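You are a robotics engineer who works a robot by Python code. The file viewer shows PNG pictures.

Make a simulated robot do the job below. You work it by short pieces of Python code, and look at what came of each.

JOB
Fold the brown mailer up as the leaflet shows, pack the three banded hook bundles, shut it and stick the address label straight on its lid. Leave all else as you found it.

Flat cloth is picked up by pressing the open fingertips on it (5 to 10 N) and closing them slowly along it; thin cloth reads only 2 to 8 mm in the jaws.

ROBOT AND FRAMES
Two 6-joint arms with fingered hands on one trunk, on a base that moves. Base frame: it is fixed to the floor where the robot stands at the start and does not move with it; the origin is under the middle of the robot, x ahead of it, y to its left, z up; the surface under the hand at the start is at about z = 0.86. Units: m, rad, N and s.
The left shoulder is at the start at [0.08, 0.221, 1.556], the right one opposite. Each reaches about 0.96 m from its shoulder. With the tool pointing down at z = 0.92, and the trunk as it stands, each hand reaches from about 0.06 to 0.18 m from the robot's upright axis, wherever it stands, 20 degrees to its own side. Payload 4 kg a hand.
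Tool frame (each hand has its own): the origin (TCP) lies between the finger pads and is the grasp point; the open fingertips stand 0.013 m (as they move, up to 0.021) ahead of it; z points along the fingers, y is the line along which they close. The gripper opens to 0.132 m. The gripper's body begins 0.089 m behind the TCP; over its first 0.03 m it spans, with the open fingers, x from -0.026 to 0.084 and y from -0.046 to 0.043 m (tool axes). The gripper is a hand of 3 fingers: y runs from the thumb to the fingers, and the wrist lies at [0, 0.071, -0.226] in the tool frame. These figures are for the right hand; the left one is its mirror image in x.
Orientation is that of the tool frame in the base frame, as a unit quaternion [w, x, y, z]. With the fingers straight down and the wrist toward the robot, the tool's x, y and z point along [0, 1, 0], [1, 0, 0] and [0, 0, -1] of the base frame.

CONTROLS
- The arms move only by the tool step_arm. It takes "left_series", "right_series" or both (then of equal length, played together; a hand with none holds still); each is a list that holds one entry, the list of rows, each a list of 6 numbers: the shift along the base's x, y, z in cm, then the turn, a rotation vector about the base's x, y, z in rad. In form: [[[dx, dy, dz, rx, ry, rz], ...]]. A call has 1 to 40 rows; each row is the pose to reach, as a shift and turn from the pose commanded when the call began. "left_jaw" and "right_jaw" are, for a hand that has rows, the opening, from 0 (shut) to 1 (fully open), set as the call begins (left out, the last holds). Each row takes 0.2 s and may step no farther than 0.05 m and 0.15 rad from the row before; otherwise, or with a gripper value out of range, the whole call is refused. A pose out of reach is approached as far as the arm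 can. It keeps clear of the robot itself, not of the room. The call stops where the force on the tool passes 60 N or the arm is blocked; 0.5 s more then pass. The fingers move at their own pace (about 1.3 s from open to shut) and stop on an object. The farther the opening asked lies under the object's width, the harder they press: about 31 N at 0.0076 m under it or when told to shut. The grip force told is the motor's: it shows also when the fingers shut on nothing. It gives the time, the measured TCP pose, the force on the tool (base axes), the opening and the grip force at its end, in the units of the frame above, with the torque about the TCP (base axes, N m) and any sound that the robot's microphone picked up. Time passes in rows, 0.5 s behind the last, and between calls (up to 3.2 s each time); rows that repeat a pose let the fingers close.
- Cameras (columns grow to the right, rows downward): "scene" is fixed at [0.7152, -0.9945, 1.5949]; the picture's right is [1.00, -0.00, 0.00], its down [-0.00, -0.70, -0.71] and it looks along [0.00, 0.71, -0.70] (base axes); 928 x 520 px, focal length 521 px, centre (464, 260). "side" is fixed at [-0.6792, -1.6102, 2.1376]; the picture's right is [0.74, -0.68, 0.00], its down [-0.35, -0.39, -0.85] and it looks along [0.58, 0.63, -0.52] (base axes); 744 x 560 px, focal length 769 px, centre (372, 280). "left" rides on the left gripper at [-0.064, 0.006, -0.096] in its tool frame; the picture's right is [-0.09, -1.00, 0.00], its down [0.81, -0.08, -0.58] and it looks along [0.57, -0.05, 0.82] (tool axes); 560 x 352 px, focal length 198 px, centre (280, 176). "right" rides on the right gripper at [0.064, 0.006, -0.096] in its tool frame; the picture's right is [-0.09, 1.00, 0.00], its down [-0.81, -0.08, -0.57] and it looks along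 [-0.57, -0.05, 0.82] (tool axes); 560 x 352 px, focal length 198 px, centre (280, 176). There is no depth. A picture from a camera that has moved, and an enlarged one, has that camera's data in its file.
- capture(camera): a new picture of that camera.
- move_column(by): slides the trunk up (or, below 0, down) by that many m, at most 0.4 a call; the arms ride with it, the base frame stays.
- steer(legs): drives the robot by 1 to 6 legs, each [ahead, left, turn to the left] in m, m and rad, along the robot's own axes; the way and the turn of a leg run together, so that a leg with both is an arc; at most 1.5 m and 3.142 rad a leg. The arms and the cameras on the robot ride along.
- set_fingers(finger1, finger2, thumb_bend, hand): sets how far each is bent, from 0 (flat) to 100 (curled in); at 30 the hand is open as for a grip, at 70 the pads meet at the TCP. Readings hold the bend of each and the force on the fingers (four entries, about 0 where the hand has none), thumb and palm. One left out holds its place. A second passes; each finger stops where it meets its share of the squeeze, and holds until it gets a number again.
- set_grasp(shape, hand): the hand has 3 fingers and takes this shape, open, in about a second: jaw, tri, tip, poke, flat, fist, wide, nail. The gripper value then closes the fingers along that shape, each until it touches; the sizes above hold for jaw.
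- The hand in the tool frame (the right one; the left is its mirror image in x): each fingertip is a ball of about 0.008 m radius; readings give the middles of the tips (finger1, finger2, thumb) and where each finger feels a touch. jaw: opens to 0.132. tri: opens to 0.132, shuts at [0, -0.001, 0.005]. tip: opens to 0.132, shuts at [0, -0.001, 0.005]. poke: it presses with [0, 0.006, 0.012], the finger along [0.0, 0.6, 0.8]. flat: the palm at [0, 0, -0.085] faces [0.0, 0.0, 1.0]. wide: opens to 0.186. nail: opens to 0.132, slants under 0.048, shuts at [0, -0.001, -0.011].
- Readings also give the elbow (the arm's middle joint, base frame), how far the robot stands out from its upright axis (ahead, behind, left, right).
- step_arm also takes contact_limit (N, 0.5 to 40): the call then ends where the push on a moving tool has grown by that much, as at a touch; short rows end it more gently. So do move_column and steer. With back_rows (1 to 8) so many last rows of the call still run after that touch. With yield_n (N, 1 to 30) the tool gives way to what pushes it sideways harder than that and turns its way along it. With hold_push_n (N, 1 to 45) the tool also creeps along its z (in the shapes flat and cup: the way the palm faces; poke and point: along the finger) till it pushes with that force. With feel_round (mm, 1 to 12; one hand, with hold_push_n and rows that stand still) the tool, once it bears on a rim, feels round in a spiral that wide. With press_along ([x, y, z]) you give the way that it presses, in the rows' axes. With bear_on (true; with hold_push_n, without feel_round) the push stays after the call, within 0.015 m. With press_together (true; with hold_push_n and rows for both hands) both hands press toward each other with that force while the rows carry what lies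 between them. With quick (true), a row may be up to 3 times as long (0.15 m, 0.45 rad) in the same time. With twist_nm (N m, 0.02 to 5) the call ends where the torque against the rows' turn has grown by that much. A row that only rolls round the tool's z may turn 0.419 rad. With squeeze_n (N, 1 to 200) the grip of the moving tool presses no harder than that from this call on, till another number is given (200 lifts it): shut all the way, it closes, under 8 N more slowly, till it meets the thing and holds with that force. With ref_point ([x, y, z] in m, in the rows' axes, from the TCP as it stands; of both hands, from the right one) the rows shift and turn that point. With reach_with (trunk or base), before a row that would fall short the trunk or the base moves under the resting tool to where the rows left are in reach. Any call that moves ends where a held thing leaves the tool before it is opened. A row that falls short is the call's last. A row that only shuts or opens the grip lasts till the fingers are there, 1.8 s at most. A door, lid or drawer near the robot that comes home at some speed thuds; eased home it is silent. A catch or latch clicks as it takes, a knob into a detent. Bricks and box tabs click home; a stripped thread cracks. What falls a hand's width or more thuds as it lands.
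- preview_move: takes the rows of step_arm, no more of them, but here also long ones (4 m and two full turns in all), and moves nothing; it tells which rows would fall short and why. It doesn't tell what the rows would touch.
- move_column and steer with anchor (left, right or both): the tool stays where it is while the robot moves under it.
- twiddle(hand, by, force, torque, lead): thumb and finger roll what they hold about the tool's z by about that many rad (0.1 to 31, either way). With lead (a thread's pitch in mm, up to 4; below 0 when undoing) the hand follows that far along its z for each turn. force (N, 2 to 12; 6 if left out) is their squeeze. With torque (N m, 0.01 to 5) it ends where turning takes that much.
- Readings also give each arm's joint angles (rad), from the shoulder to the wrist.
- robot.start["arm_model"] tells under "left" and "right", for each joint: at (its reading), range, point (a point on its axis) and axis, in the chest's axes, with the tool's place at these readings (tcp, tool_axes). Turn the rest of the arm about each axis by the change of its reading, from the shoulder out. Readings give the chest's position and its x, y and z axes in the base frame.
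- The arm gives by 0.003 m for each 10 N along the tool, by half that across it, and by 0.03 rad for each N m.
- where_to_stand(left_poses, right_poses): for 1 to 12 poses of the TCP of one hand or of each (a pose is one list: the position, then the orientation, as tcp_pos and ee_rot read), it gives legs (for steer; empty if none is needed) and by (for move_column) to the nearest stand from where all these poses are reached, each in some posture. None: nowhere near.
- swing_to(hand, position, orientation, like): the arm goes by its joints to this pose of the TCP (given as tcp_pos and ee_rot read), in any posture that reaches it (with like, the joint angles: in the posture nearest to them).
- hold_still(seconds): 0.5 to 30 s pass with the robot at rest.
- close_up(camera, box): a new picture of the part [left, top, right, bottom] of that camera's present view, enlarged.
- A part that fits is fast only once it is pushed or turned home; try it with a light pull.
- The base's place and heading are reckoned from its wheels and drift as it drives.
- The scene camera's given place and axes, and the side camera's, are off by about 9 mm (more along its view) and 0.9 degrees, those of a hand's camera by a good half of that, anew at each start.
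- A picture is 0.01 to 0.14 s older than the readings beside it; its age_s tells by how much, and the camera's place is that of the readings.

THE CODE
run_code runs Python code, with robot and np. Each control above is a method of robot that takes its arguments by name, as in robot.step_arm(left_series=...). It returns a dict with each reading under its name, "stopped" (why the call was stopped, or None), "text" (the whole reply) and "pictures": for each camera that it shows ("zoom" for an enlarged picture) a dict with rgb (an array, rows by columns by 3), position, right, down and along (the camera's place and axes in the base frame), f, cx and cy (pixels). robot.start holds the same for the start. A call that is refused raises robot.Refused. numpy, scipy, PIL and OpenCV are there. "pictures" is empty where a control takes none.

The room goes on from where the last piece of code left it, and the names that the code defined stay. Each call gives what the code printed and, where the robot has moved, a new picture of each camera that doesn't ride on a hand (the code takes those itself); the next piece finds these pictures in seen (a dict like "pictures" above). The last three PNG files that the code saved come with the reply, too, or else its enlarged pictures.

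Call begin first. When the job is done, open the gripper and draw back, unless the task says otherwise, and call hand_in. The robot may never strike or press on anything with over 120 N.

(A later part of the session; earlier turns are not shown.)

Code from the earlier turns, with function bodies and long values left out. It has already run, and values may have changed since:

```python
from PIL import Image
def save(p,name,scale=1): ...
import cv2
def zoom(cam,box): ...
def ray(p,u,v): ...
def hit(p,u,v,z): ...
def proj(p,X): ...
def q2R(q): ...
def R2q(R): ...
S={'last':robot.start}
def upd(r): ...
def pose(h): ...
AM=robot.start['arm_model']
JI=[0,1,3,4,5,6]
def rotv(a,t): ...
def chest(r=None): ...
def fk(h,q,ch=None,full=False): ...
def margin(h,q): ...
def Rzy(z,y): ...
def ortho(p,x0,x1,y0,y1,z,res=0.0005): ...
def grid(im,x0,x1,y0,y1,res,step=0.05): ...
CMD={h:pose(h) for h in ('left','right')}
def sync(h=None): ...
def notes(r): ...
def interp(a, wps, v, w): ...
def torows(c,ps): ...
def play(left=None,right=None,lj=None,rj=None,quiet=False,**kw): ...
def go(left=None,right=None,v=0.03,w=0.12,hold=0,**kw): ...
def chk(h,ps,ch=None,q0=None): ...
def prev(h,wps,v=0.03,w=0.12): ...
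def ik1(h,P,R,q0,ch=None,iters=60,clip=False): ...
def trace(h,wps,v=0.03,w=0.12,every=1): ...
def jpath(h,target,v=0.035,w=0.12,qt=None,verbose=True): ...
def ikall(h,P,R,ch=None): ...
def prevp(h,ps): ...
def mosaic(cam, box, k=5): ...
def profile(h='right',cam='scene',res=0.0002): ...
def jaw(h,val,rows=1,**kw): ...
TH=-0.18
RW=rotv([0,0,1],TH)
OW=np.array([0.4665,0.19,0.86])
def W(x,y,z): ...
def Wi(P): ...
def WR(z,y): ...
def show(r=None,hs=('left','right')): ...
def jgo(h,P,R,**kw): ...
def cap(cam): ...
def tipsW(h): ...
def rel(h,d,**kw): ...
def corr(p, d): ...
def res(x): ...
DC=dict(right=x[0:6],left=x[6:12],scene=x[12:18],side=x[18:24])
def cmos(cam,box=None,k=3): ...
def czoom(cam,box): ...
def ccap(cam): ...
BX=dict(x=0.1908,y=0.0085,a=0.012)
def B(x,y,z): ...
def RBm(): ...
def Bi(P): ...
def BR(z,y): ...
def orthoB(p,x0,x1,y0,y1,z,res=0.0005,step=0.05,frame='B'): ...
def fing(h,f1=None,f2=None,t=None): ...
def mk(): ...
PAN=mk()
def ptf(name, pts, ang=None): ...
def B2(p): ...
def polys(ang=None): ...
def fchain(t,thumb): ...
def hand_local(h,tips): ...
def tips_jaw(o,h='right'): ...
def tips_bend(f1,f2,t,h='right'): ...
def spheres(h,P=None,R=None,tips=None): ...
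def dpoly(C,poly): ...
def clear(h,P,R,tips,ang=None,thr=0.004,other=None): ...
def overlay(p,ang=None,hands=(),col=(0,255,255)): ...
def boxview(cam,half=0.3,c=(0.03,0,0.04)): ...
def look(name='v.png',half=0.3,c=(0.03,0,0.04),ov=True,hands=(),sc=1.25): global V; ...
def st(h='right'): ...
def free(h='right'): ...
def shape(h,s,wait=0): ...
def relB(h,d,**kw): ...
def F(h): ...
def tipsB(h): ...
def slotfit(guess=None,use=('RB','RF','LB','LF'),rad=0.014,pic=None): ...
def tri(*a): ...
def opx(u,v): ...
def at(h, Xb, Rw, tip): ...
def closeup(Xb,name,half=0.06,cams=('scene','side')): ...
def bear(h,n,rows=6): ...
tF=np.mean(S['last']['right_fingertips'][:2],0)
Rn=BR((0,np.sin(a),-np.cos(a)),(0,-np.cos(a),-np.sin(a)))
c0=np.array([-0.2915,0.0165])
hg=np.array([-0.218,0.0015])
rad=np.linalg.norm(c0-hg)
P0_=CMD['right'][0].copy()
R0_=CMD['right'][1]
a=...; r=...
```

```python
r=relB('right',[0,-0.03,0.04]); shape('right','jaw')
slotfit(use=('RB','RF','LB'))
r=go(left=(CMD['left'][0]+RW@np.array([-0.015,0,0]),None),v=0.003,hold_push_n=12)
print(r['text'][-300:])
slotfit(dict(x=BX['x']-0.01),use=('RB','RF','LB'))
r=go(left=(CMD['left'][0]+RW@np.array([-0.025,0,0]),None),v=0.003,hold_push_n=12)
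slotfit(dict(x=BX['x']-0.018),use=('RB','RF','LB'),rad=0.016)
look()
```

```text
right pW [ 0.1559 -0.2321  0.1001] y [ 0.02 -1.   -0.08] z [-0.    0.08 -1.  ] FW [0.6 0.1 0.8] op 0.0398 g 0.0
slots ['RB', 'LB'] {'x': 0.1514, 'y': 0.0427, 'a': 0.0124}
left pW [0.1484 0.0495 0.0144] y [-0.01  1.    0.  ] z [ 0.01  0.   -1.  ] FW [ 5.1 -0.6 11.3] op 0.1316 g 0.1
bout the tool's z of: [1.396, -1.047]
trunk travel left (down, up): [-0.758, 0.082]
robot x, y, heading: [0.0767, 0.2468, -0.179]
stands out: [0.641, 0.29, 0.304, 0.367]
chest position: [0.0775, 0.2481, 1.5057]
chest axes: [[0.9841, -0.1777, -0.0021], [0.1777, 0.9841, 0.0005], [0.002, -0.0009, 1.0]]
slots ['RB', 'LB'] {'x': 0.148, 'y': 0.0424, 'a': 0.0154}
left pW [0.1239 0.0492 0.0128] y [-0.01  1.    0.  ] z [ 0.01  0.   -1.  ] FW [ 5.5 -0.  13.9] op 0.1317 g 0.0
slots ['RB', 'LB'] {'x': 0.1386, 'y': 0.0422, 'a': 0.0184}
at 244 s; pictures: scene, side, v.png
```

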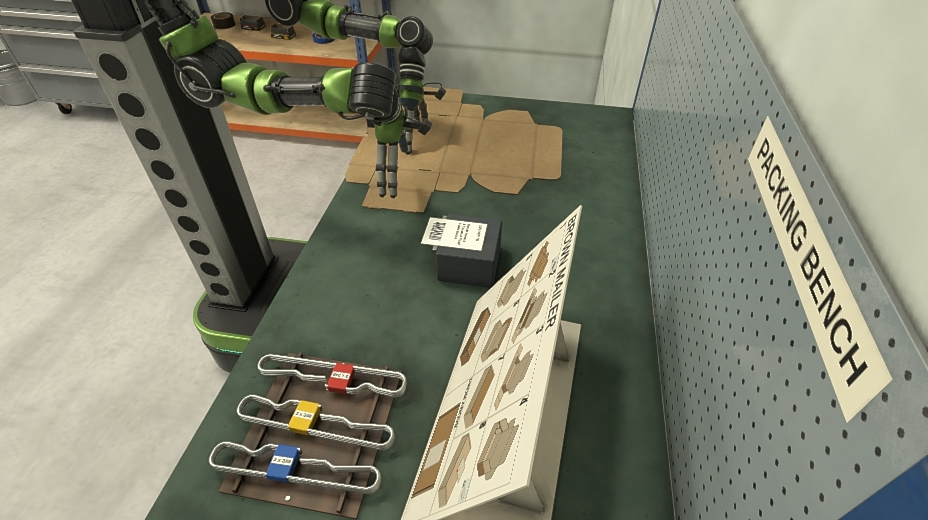

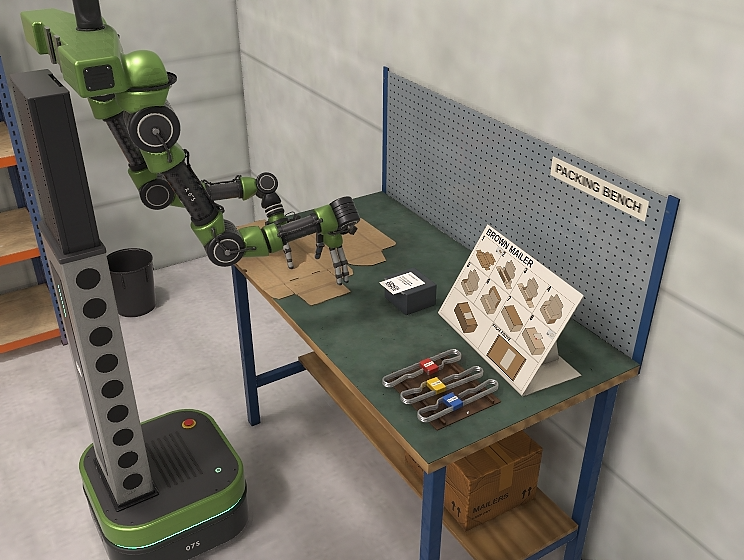

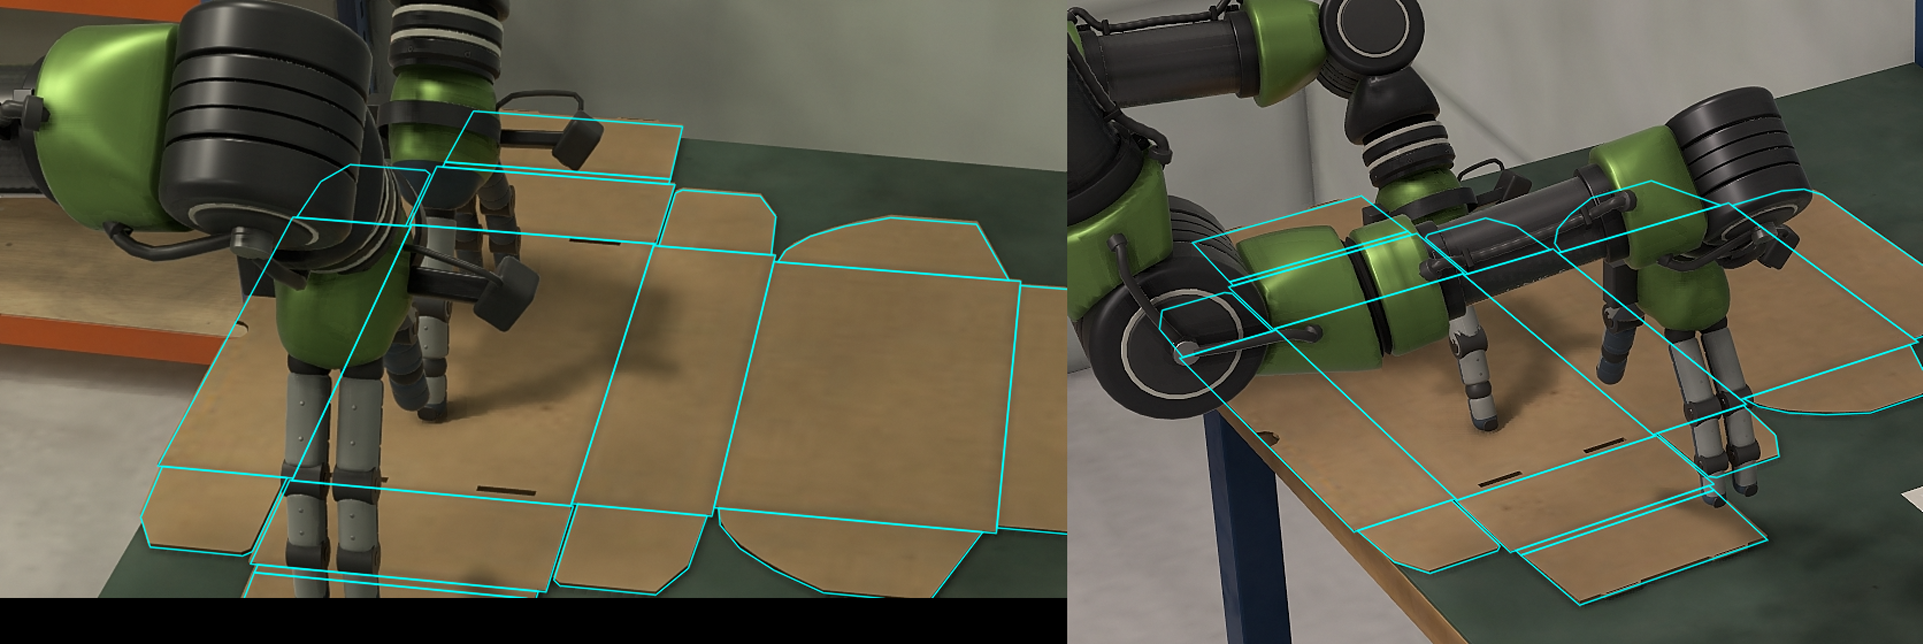

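```python
def press(h,Xb,R,n,z0=0.03,bear_=True):
    r=go(**{h:(B(Xb[0],Xb[1],z0),R)},quiet=True)
    r=relB(h,[0,0,-0.025],v=0.003,contact_limit=2.5,quiet=True)
    r=play(**{h:[CMD[h]]*5},hold_push_n=n,**({'bear_on':True} if bear_ else {})); return r
RL0=WR((0,0,-1),(0,1,0))
r=relB('left',[0,0,0.02])
r=press('left',(0.07,0.0),RL0,5,bear_=False)
r=go(left=(CMD['left'][0]+RW@np.array([-0.06,0,0]),None),v=0.006,hold_push_n=5)
slotfit(dict(x=BX['x']-0.025),use=('RB','RF','LB'),rad=0.022); slotfit(use=('RB','RF','LB'))
look()
```

```text
left pW [0.119  0.0489 0.0274] y [-0.01  1.    0.  ] z [ 0.  0. -1.] FW [ 0.3 -0.5  0.7] op 0.13 g 0.1
  >> stopped in row 6 (left hand): the force on the tool changed by as much as was asked; the commanded pose now lies on the row's line, as far along as the tool got
left pW [0.2064 0.0431 0.0153] y [ 0.  1. -0.] z [-0.01 -0.   -1.  ] FW [-0.9  0.5  6.4] op 0.132 g 0.1
left pW [0.1461 0.0422 0.0159] y [0. 1. 0.] z [-0.01  0.   -1.  ] FW [1.4 0.8 5. ] op 0.132 g 0.0
slots ['RB'] {'x': 0.1136, 'y': 0.0422, 'a': 0.0184}
slots [] {'x': 0.1136, 'y': 0.0422, 'a': 0.0184}
at 252 s; pictures: scene, side, v.png
```

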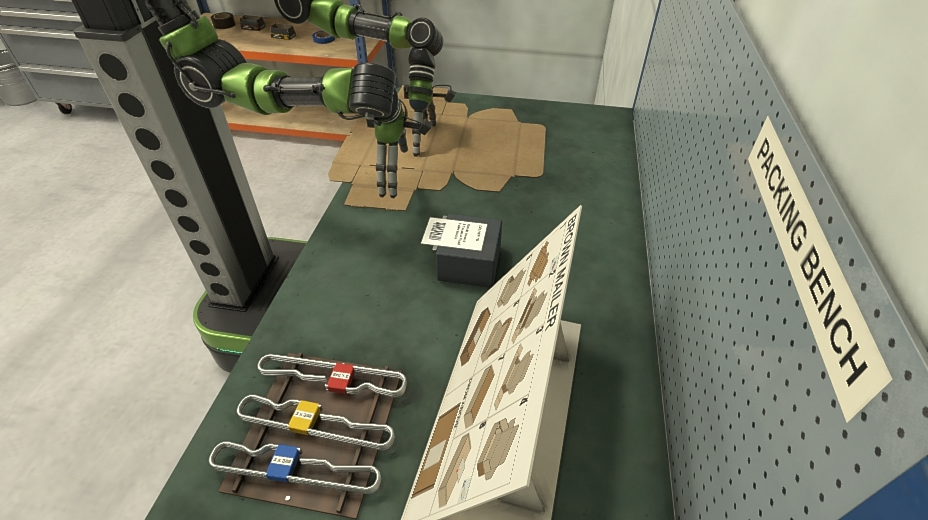

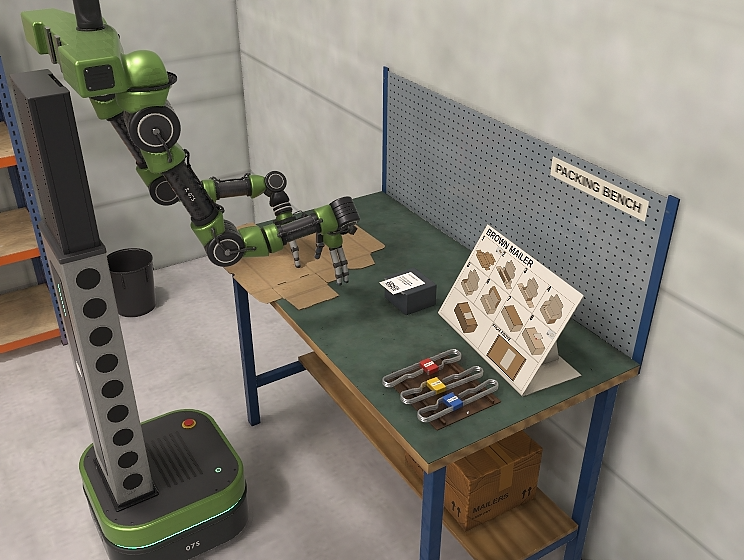

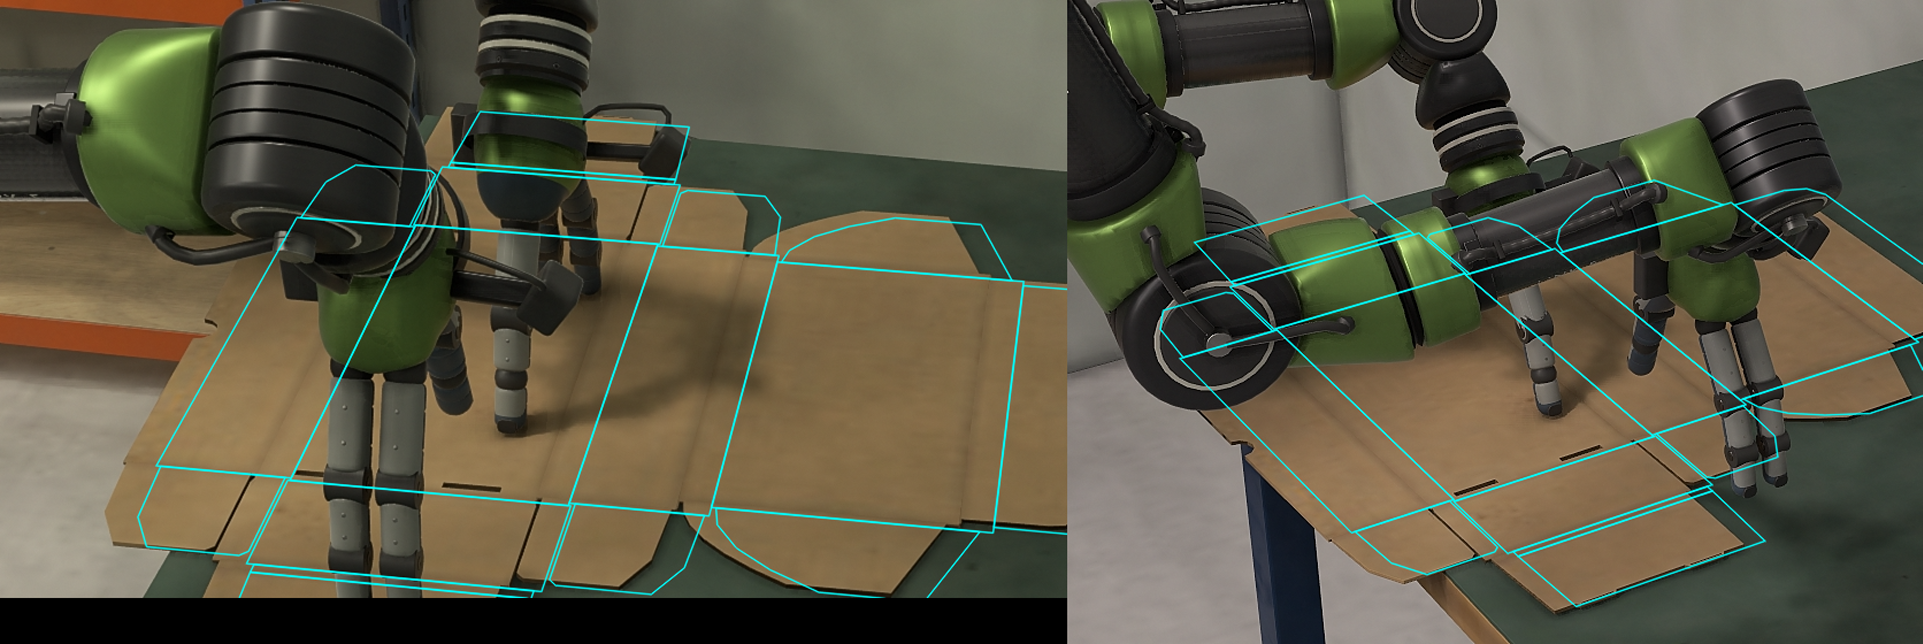

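```python
r=go(right=(W(0.05,-0.3,0.12),WR((0.4,0,-0.9),(-0.2,-1,0))))
slotfit(dict(x=0.094,y=0.046),use=('RB','RF','LB','LF'))
def pnormal(name,ang=None):
    p=ptf(name,[(0,0,0),(0,0,1)],ang); return p[1]-p[0]     # inner-face normal, box frame
def touch(h,name,flat,ang,R,tips,side=-1,gap=0.0,ref=(0,0.002,0.004),extra=()):
    # TCP position with which the hand just touches the panel's outer(-1)/inner(+1) face, tool point ref over flat point
    n=RBm()@pnormal(name,ang)*side; X=B2(ptf(name,[flat],ang))[0]; pl=[B2(ptf(k,PAN[k][0],ang)) for k in (name,)+tuple(extra)]
    c,rr,_=hand_local(h,tips); C0=(c-np.array(ref))@R.T+X; d=0.06
    for it in range(40):
        m=min((dpoly(C0+n*d,p)-rr-0.0015).min() for p in pl)-gap
        if abs(m)<1e-4: break
        d-=m*0.9
    return X+n*d-R@np.array(ref)
def pitchR(pitch,yaw,h='right'):
    s=1 if h=='right' else -1; p,y=np.radians(pitch),np.radians(yaw)
    return RBm()@rotv([0,0,1],y)@Rzy((np.cos(p),0,-np.sin(p)),(0,-s,0))
def branches(h,ps,ch=None):
    out=[]
    for q in ikall(h,*ps[0],ch):
        qe,m,bad=chk(h,ps,ch,q); out.append((q,qe,m,bad)); print('  start',q[JI].round(2),'end',qe[JI].round(2),'margin',m,'bad',[b[0] for b in bad][:8])
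    return out
TJ0=[[0.012,0.003,0.0044],[-0.012,0.003,0.0035],[0,-0.0012,0.002]]; TJ0L=[[-t[0],t[1],t[2]] for t in TJ0]
def fpath(angs):
    out=[]
    for a in angs:
        R=pitchR(np.interp(a,[0,60,150],[12,20,62]),20); s=np.interp(a,[0,60,150],[0.058,0.055,0.058])
        out.append((touch('right','f',(-0.0762-s,-0.075),dict(f=a),R,TJ0,ref=TJ0[0]),R))
    return out
angs=list(range(0,151,10)); ps=fpath(angs)
Lh=spheres('left',B(0.045,0.06,0.015),RL0,tips_jaw(1,'left'))
for a,(P,R) in zip(angs,ps): print(a,Bi(P),clear('right',P,R,TJ0,dict(f=a),other=Lh))
branches('right',ps)
```

```text
right pW [ 0.0496 -0.3005  0.1192] y [-0.17 -0.98 -0.07] z [ 0.4  -0.   -0.92] FW [-0.  -1.  -0.6] op 0.131 g 0.1
slots ['RB', 'RF', 'LF'] {'x': 0.0936, 'y': 0.042, 'a': 0.0277}
0 [-0.1416 -0.0745 -0.0258] {'f': ('f1b', 0.0)}
10 [-0.1428 -0.0746 -0.0124] {'f': ('f1b', 0.0)}
20 [-0.1414 -0.0747  0.0001] {'f': ('f1b', 0.0)}
30 [-0.1383 -0.0748  0.0106] {'f': ('f1b', 0.0)}
40 [-0.1336 -0.0748  0.02  ] {'f': ('f1c', 0.1)}
50 [-0.1277 -0.0749  0.0279] {'f': ('f1c', 0.1)}
60 [-0.1207 -0.075   0.0346] {'f': ('f1c', 0.1)}
70 [-0.1136 -0.0753  0.0412] {'f': ('f1c', 0.1)}
80 [-0.1054 -0.0755  0.0464] {'f': ('f1c', 0.1)}
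90 [-0.0965 -0.0757  0.05  ] {'f': ('f1c', 0.1)}
100 [-0.0871 -0.0759  0.052 ] {'f': ('f1c', 0.1)}
110 [-0.0776 -0.0761  0.0523] {'f': ('f1c', 0.1)}
120 [-0.0681 -0.0762  0.0509] {'f': ('f1c', 0.1)}
130 [-0.0592 -0.0764  0.0478] {'f': ('f1c', 0.1)}
140 [-0.0509 -0.0764  0.0431] {'f': ('f1c', 0.1)}
150 [-0.0437 -0.0765  0.037 ] {'f': ('f1c', 0.1)}
  start [-0.5  -0.41  1.21  2.26 -0.79 -0.84] end [-0.3  -0.18  1.77  0.78 -1.26  1.2 ] margin 0.6 bad []
  start [-0.5  -0.41  1.21 -0.88  0.79  2.3 ] end [-0.3  -0.18  1.77 -2.37  1.26  4.34] margin -1.34 bad []
at 253 s; pictures: scene, side, 437_zoom.png
```

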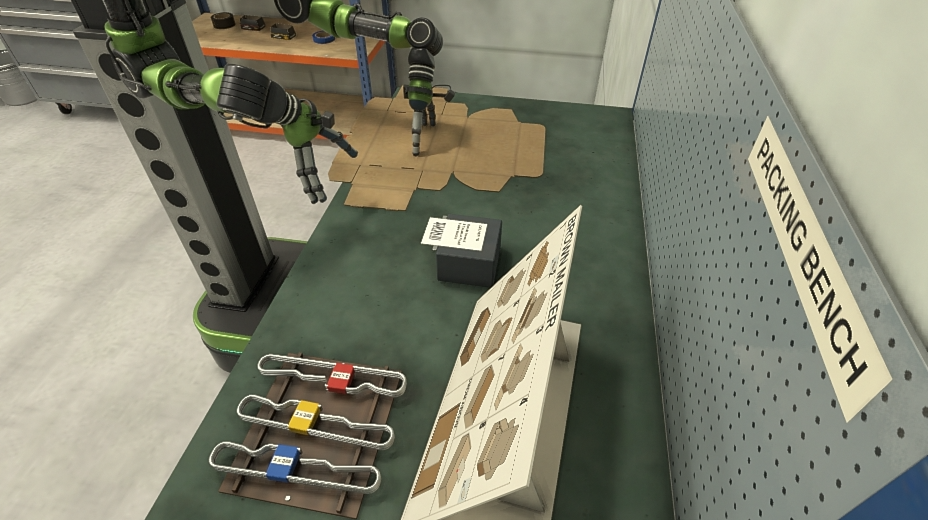

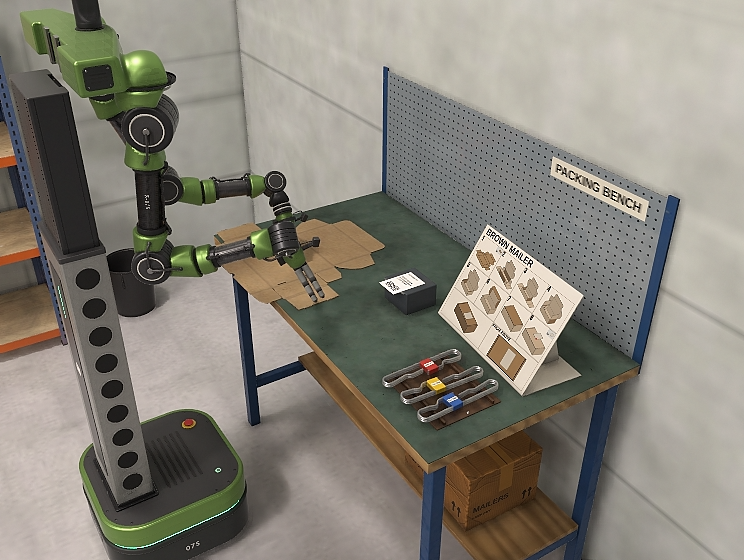

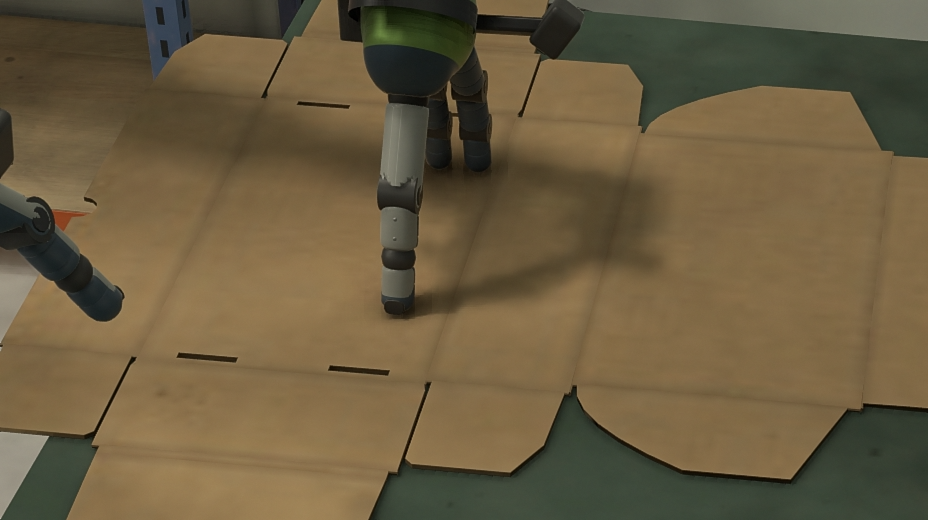

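```python
r=relB('left',[0,0,0.02],quiet=True)
r=press('left',(0.025,0.035),BR((0,0,-1),(0,1,0)),15)
jaw('right',0.0); st()
P,R=ps[0]
pre=[(P+RBm()@[-0.02,-0.08,0.11],pitchR(35,20)),(P+RBm()@[-0.04,-0.02,0.04],R),(P+RBm()@[-0.04,-0.02,-0.008],R),(P+[0,0,-0.008],R)]
path=interp(CMD['right'],pre,0.025,0.12)
print([clear('right',p,r_,TJ0) for p,r_ in path if clear('right',p,r_,TJ0)], chk('right',path))
if prevp('right',path): r=play(right=path)
slotfit(use=('RB','RF','LB','LF'))
look()
```

```text
>> stopped in row 7 (left hand): the force on the tool changed by as much as was asked; the commanded pose now lies on the row's line, as far along as the tool got
left pW [0.1165 0.0777 0.0131] y [-0.03  1.    0.  ] z [-0.  0. -1.] FW [-1.5 -0.3 14. ] op 0.13 g 0.0
[[0.0123, 0.004, 0.0056], [-0.0123, 0.0049, 0.0047], [-0.0002, -0.0043, 0.0044]] [71.0, 71.0, 70.0] [0.1, 0.0, 0.0, 0.0, 0.0, 0.0] 30.7 None
[] (array([-0.4741, -0.3848,  0.    ,  1.1559,  2.2614, -0.8246, -0.8563]), 0.38, [])
right right hand would fall short: row 3, 4, 5, 6, 7, 8, 9, 10, 11, 12, 13, 14, 15, 16, 17 (row 3: the arm would meet the robot's body; short by 0.01 m and 0.035 rad; another posture of the arm reaches the last pose; with reach_with the robot looks for a place from which the rows are in reach)
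slots ['RB', 'RF', 'LF'] {'x': 0.0936, 'y': 0.0419, 'a': 0.0291}
at 264 s; pictures: scene, side, v.png
```

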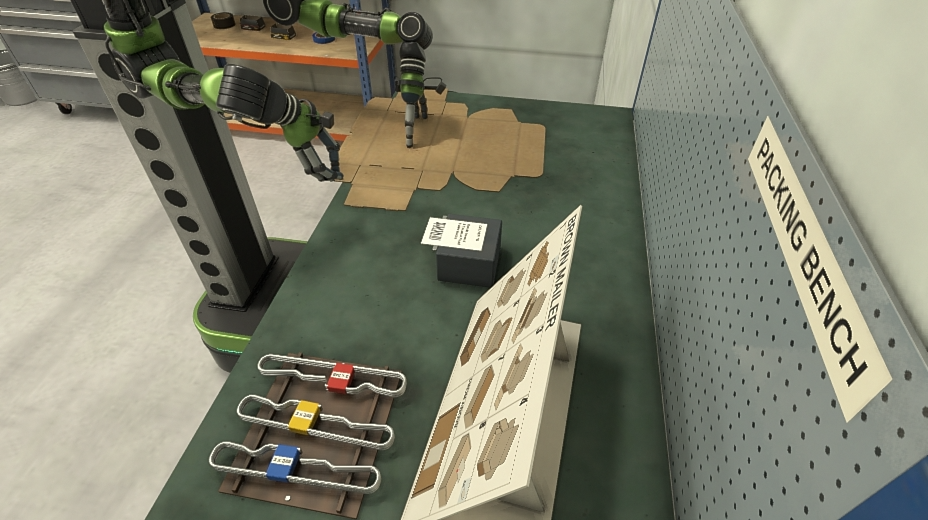

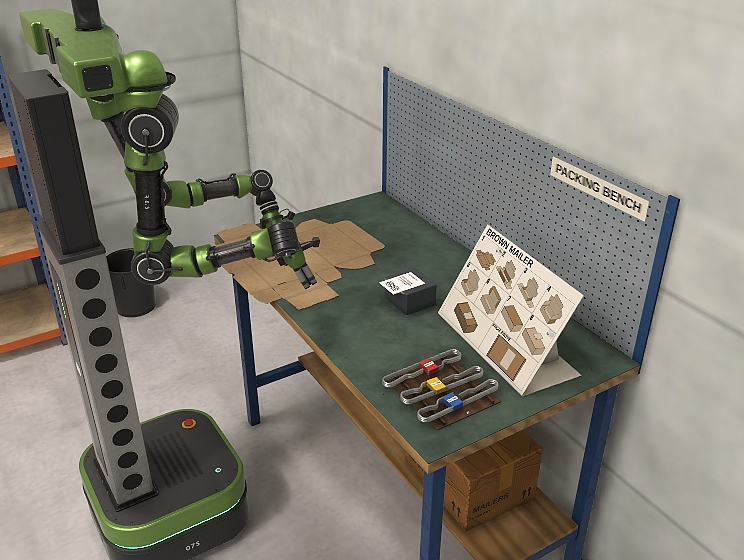

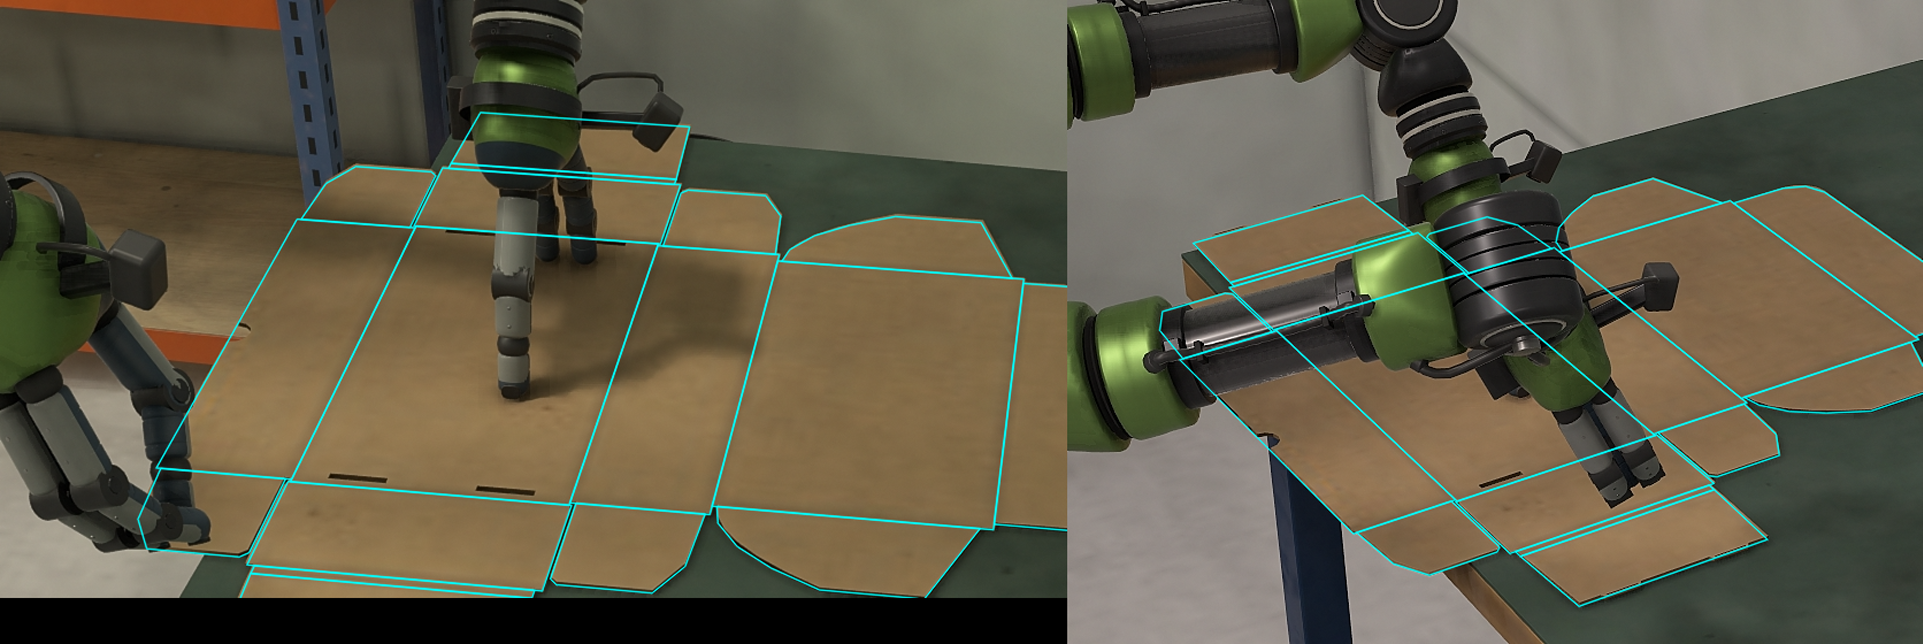

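```python
OW0,RW0=OW.copy(),RW.copy()
_corr=corr
def fixcam(p,cam):
    q=_corr(p,DC[cam])
    if cam in ('scene','side'):
        T=RW@RW0.T
        q.update(position=OW+T@(q['position']-OW0),right=T@q['right'],down=T@q['down'],along=T@q['along'])
    return q
def cmos(cam,box=None,k=3): return fixcam(mosaic(cam,box or [0,0,560,352],k),cam)
def czoom(cam,box): return fixcam(zoom(cam,[float(b) for b in box]),cam)
def ccap(cam): return fixcam(cap(cam),cam)
def boxview(cam,half=0.3,c=(0.03,0,0.04)):
    base=robot.start['pictures'][cam]; X=B(*c); b=fixcam(base,cam); uv=proj(b,X); s=base['f']*half/((X-b['position'])@b['along'])
    Hh,Ww=base['rgb'].shape[:2]; a=Hh/Ww
    return czoom(cam,[max(0,uv[0]-s),max(0,uv[1]-s*a),min(Ww,uv[0]+s),min(Hh,uv[1]+s*a)])
def reframe(true,seen_):
    # true: box pose in W by the fixed cameras; seen_: box pose in W by a hand camera
    global OW,RW,TH
    Xs=W(seen_['x'],seen_['y'],0); TH=TH+seen_['a']-true['a']; RW=rotv([0,0,1],TH); OW=Xs-RW@np.array([true['x'],true['y'],0]); BX.update(true); print('frame',OW,TH)
r=relB('left',[0,0,0.02],quiet=True)
r=go(left=(B(0.0,0.0,0.13),BR((0.57,0,-0.82),(0,1,0))))
pl_=cmos('left'); slotfit(); T0=dict(BX); slotfit(pic=pl_); print('hand-cam before drive',BX); BX.update(T0)
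r=upd(robot.steer(legs=[[-0.12,0.03,0]])); notes(r); sync(); print(r['robot x, y, heading'])
r=go(left=(B(0.0,0.0,0.13),BR((0.57,0,-0.82),(0,1,0)))); upd(robot.hold_still(seconds=0.5))
pl_=cmos('left'); slotfit(pic=pl_); T1=dict(BX); BX.update(T0); print(T0,T1)
Image.fromarray(cv2.resize(overlay(pl_),None,fx=0.6,fy=0.6)).save('h.png')
```

```text
left pW [0.0946 0.0408 0.1247] y [-0.03  1.   -0.  ] z [ 0.57  0.01 -0.82] FW [ 0.   0.  -0.1] op 0.1316 g 0.0
slots ['RB', 'RF', 'LB'] {'x': 0.0939, 'y': 0.0421, 'a': 0.027}
slots ['RB', 'RF'] {'x': 0.0953, 'y': 0.0415, 'a': 0.027}
hand-cam before drive {'x': 0.09530123696327766, 'y': 0.041540559563875784, 'a': 0.027016769775159388}
[-0.0352, 0.2991, -0.179]
left pW [0.0911 0.0409 0.1317] y [-0.03  1.   -0.  ] z [ 0.57  0.01 -0.82] FW [ 0.6  0.4 -0.7] op 0.1316 g 0.0
slots ['RB', 'RF', 'LB'] {'x': 0.0964, 'y': 0.0405, 'a': 0.0272}
{'x': 0.09388553977632771, 'y': 0.04210252172884959, 'a': 0.02701676977515987} {'x': 0.09639021262829674, 'y': 0.04050107496476555, 'a': 0.02715487343834477}
at 277 s; pictures: scene, side, h.png
```

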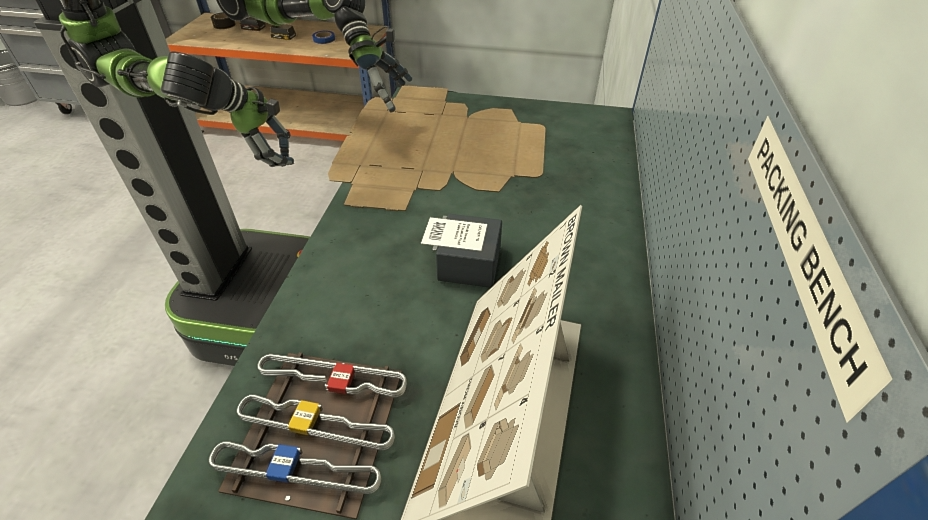

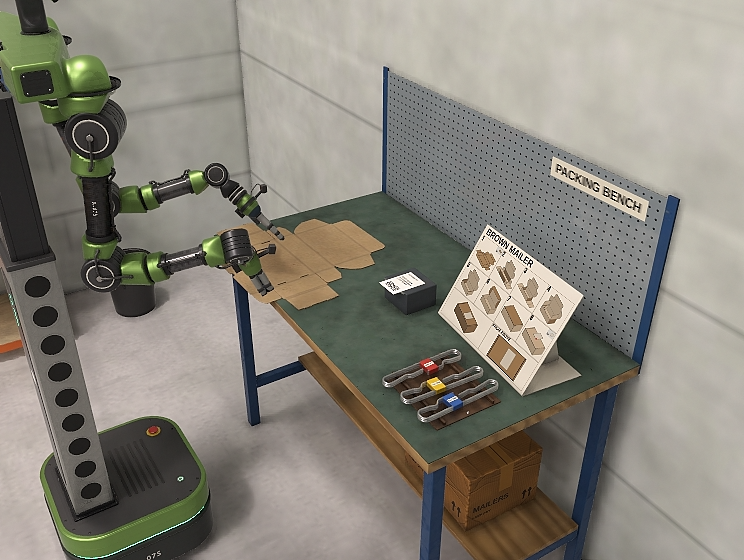

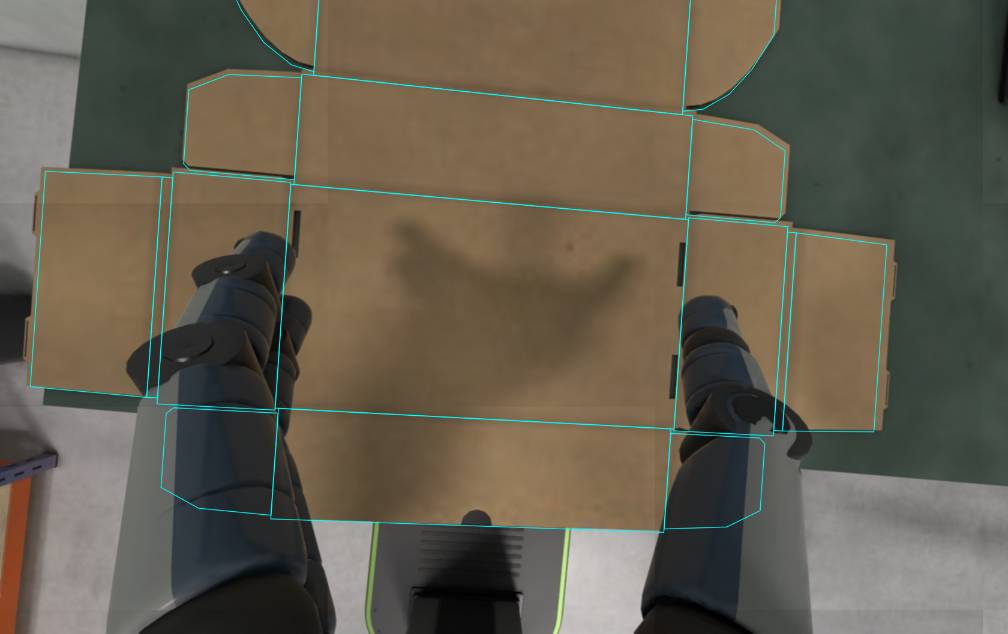

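```python
reframe(T0,dict(x=T0['x']+0.0013,y=T0['y']-0.001,a=T0['a']))
r=press('left',(0.025,0.035),BR((0,0,-1),(0,1,0)),15)
ps=fpath(angs); P,R=ps[0]
pre=[(P+RBm()@[-0.04,-0.08,0.11],pitchR(35,20)),(P+RBm()@[-0.04,-0.02,0.04],R),(P+RBm()@[-0.04,-0.02,-0.008],R),(P+[0,0,-0.008],R)]
path=interp(CMD['right'],pre,0.025,0.12)
print([clear('right',p,r_,TJ0) for p,r_ in path if clear('right',p,r_,TJ0)], chk('right',path))
if prevp('right',path): r=play(right=path)
look()
```

```text
frame [0.4676 0.1888 0.86  ] -0.18
  >> stopped in row 7 (left hand): the force on the tool changed by as much as was asked; the commanded pose now lies on the row's line, as far along as the tool got
left pW [0.118  0.0762 0.0144] y [-0.03  1.    0.  ] z [ 0.  0. -1.] FW [-2.8  1.4 15.8] op 0.1318 g 0.1
[] (array([-0.0957, -0.1372,  0.    ,  0.9692,  1.8611, -1.0366, -0.6316]), 0.4, [])
right right hand would fall short: row 5, 6, 7, 8, 9, 10, 11, 12, 13, 14, 15 (row 5: the arm would meet the robot's body; short by 0.016 m and 0.087 rad; another posture of the arm reaches the last pose; with reach_with the robot looks for a place from which the rows are in reach)
at 285 s; pictures: scene, side, v.png
```

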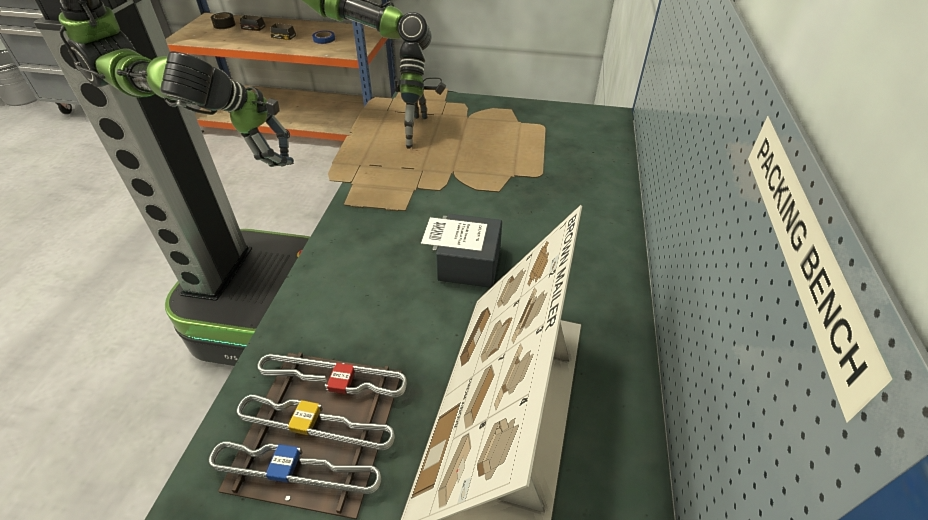

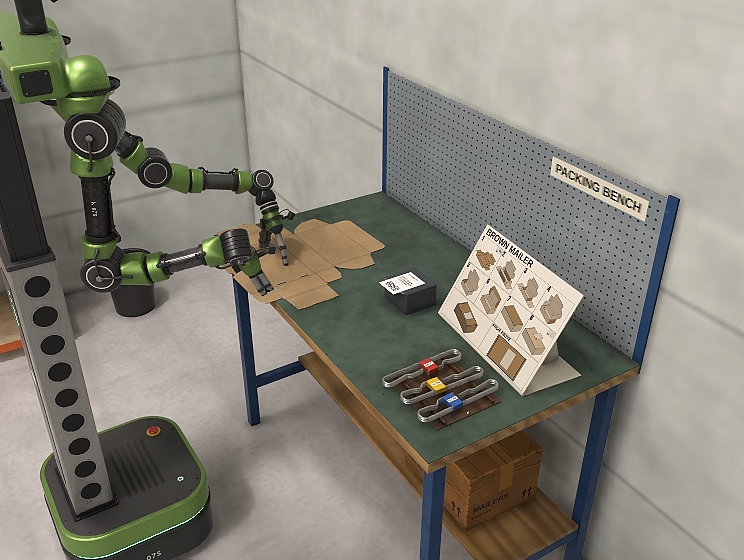

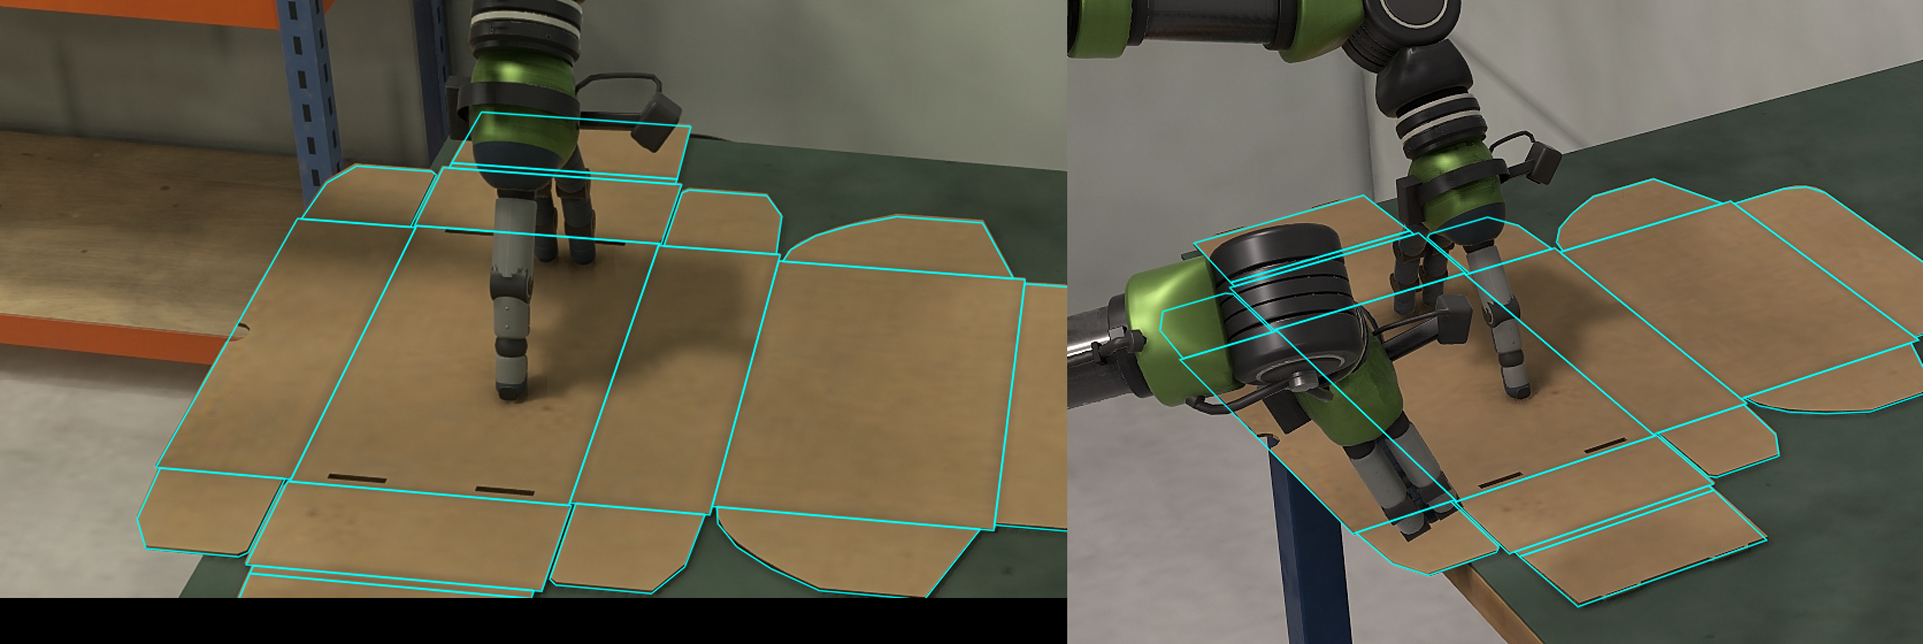

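```python
trace('right',pre,0.025,0.12)
def probe(h,q):
    P,R=fk(h,q); ps_=jpath(h,(P,R),qt=np.array(q,float),verbose=False,v=0.05,w=0.15)
    return robot.preview_move(**{h+'_series':[torows(CMD[h],ps_[:40])]})['text'].split('\n')[0][:140],len(ps_)
q0=np.array(S['last']['right_joint angles']); print(q0)
for j0,j1,j3 in ((0.3,-0.2,1.8),(0.3,-0.35,1.8),(0.3,-0.6,1.8),(0,-0.2,1.8),(0,-0.35,1.8),(-0.3,-0.1,1.8),(-0.3,-0.25,1.8),(-0.6,0,1.8)):
    q=q0.copy(); q[[0,1,3]]=j0,j1,j3; print(j0,j1,j3,probe('right',q))
```

```text
0 [ 0.45 -0.26  2.04  0.89 -1.61  1.16] 0.0
1 [ 0.42 -0.31  2.03  0.93 -1.56  1.04] 0.0
2 [ 0.39 -0.35  2.02  0.96 -1.52  0.92] 0.0
3 [ 0.36 -0.38  2.    1.   -1.48  0.79] 0.0
4 [ 0.32 -0.4   1.96  1.05 -1.44  0.66] 0.0
5 [ 0.27 -0.42  1.93  1.09 -1.4   0.53] 0.0
6 [ 0.22 -0.43  1.88  1.13 -1.36  0.4 ] 0.0
7 [ 0.18 -0.44  1.78  1.23 -1.26  0.22] 0.0
8 [ 0.14 -0.42  1.65  1.37 -1.18  0.02] 0.0
9 [ 0.08 -0.4   1.5   1.52 -1.11 -0.2 ] 0.0
10 [ 0.   -0.34  1.33  1.71 -1.08 -0.44] 0.0
11 [ 0.   -0.29  1.2   1.75 -1.09 -0.53] 0.0
12 [ 0.   -0.24  1.05  1.79 -1.11 -0.63] 0.0
13 [-0.05 -0.19  1.02  1.83 -1.07 -0.63] 0.0
14 [-0.1  -0.14  0.97  1.86 -1.04 -0.63] 0.0
[ 0.487 -0.225  0.     2.051  0.855 -1.665  1.272]
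0.3 -0.2 1.8 ('every row is in reach', 3)
0.3 -0.35 1.8 ('every row is in reach', 5)
0.3 -0.6 1.8 ("right hand would fall short: row 4, 5, 6, 7, 8 (row 4: the arm would meet the robot's body; short by 0.03 m and 0.052 rad; no clear posture ", 8)
0 -0.2 1.8 ('every row is in reach', 5)
0 -0.35 1.8 ('every row is in reach', 6)
-0.3 -0.1 1.8 ('every row is in reach', 7)
-0.3 -0.25 1.8 ('every row is in reach', 7)
-0.6 0 1.8 ('every row is in reach', 9)
at 288 s; pictures: scene, side
```

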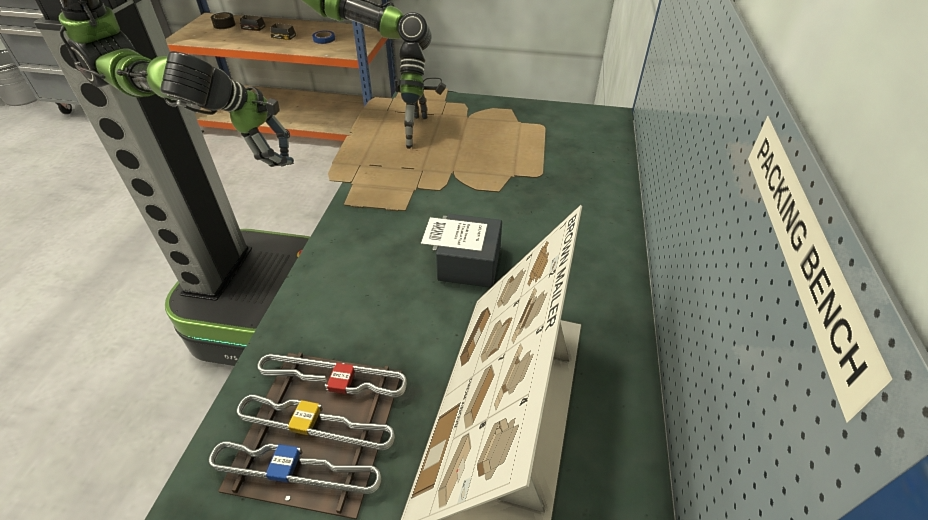

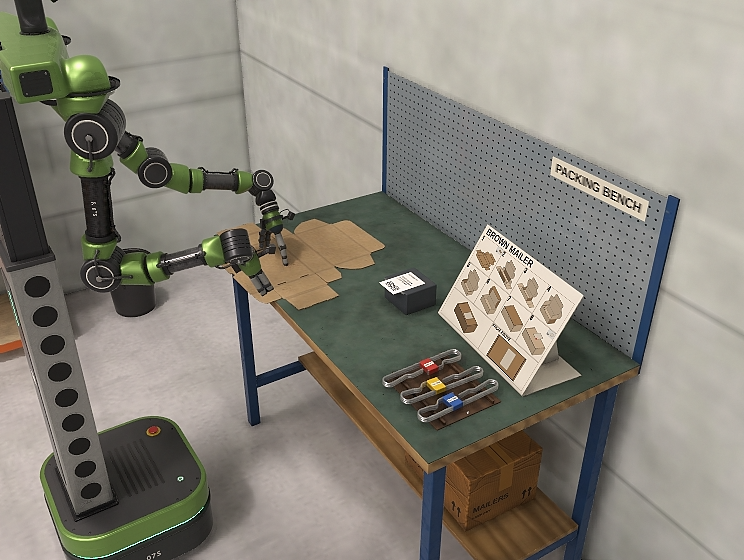

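```python
def margin(h,q):
    rg=np.array(AM[h]['range']); rg[1,0]=-0.37; return np.minimum(q-rg[:,0],rg[:,1]-q)[JI].min()
def pclear(h,path,tips=None,ang=None,thr=0.004,other=True):
    o='left' if h=='right' else 'right'; out=[]
    for i,(p,r_) in enumerate(path):
        c=clear(h,p,r_,tips if tips is not None else S['last'][h+'_fingertips'],ang,thr,spheres(o) if other else None)
        if c: out.append((i,c))
    return out
path=jpath('right',(P+RBm()@[-0.045,-0.02,-0.008],R)); c=pclear('right',path); print(c)
if not c and prevp('right',path):
    r=play(right=path)
    r=go(right=(P+[0,0,-0.008],R),v=0.015)
    print(prevp('right',interp(CMD['right'],ps,0.01,0.1)))
look()
```

```text
right qt [ 0.   -0.25  1.06  1.79 -1.11 -0.63]
  path box [ 0.3658 -0.0479  0.8262] [0.4196 0.1484 0.9692] 11
[(7, {'f': ('f2c', 2.5), 'eFR': ('f2c', 3.7)}), (8, {'f': ('thc', -8.1)})]
at 291 s; pictures: v.png
```

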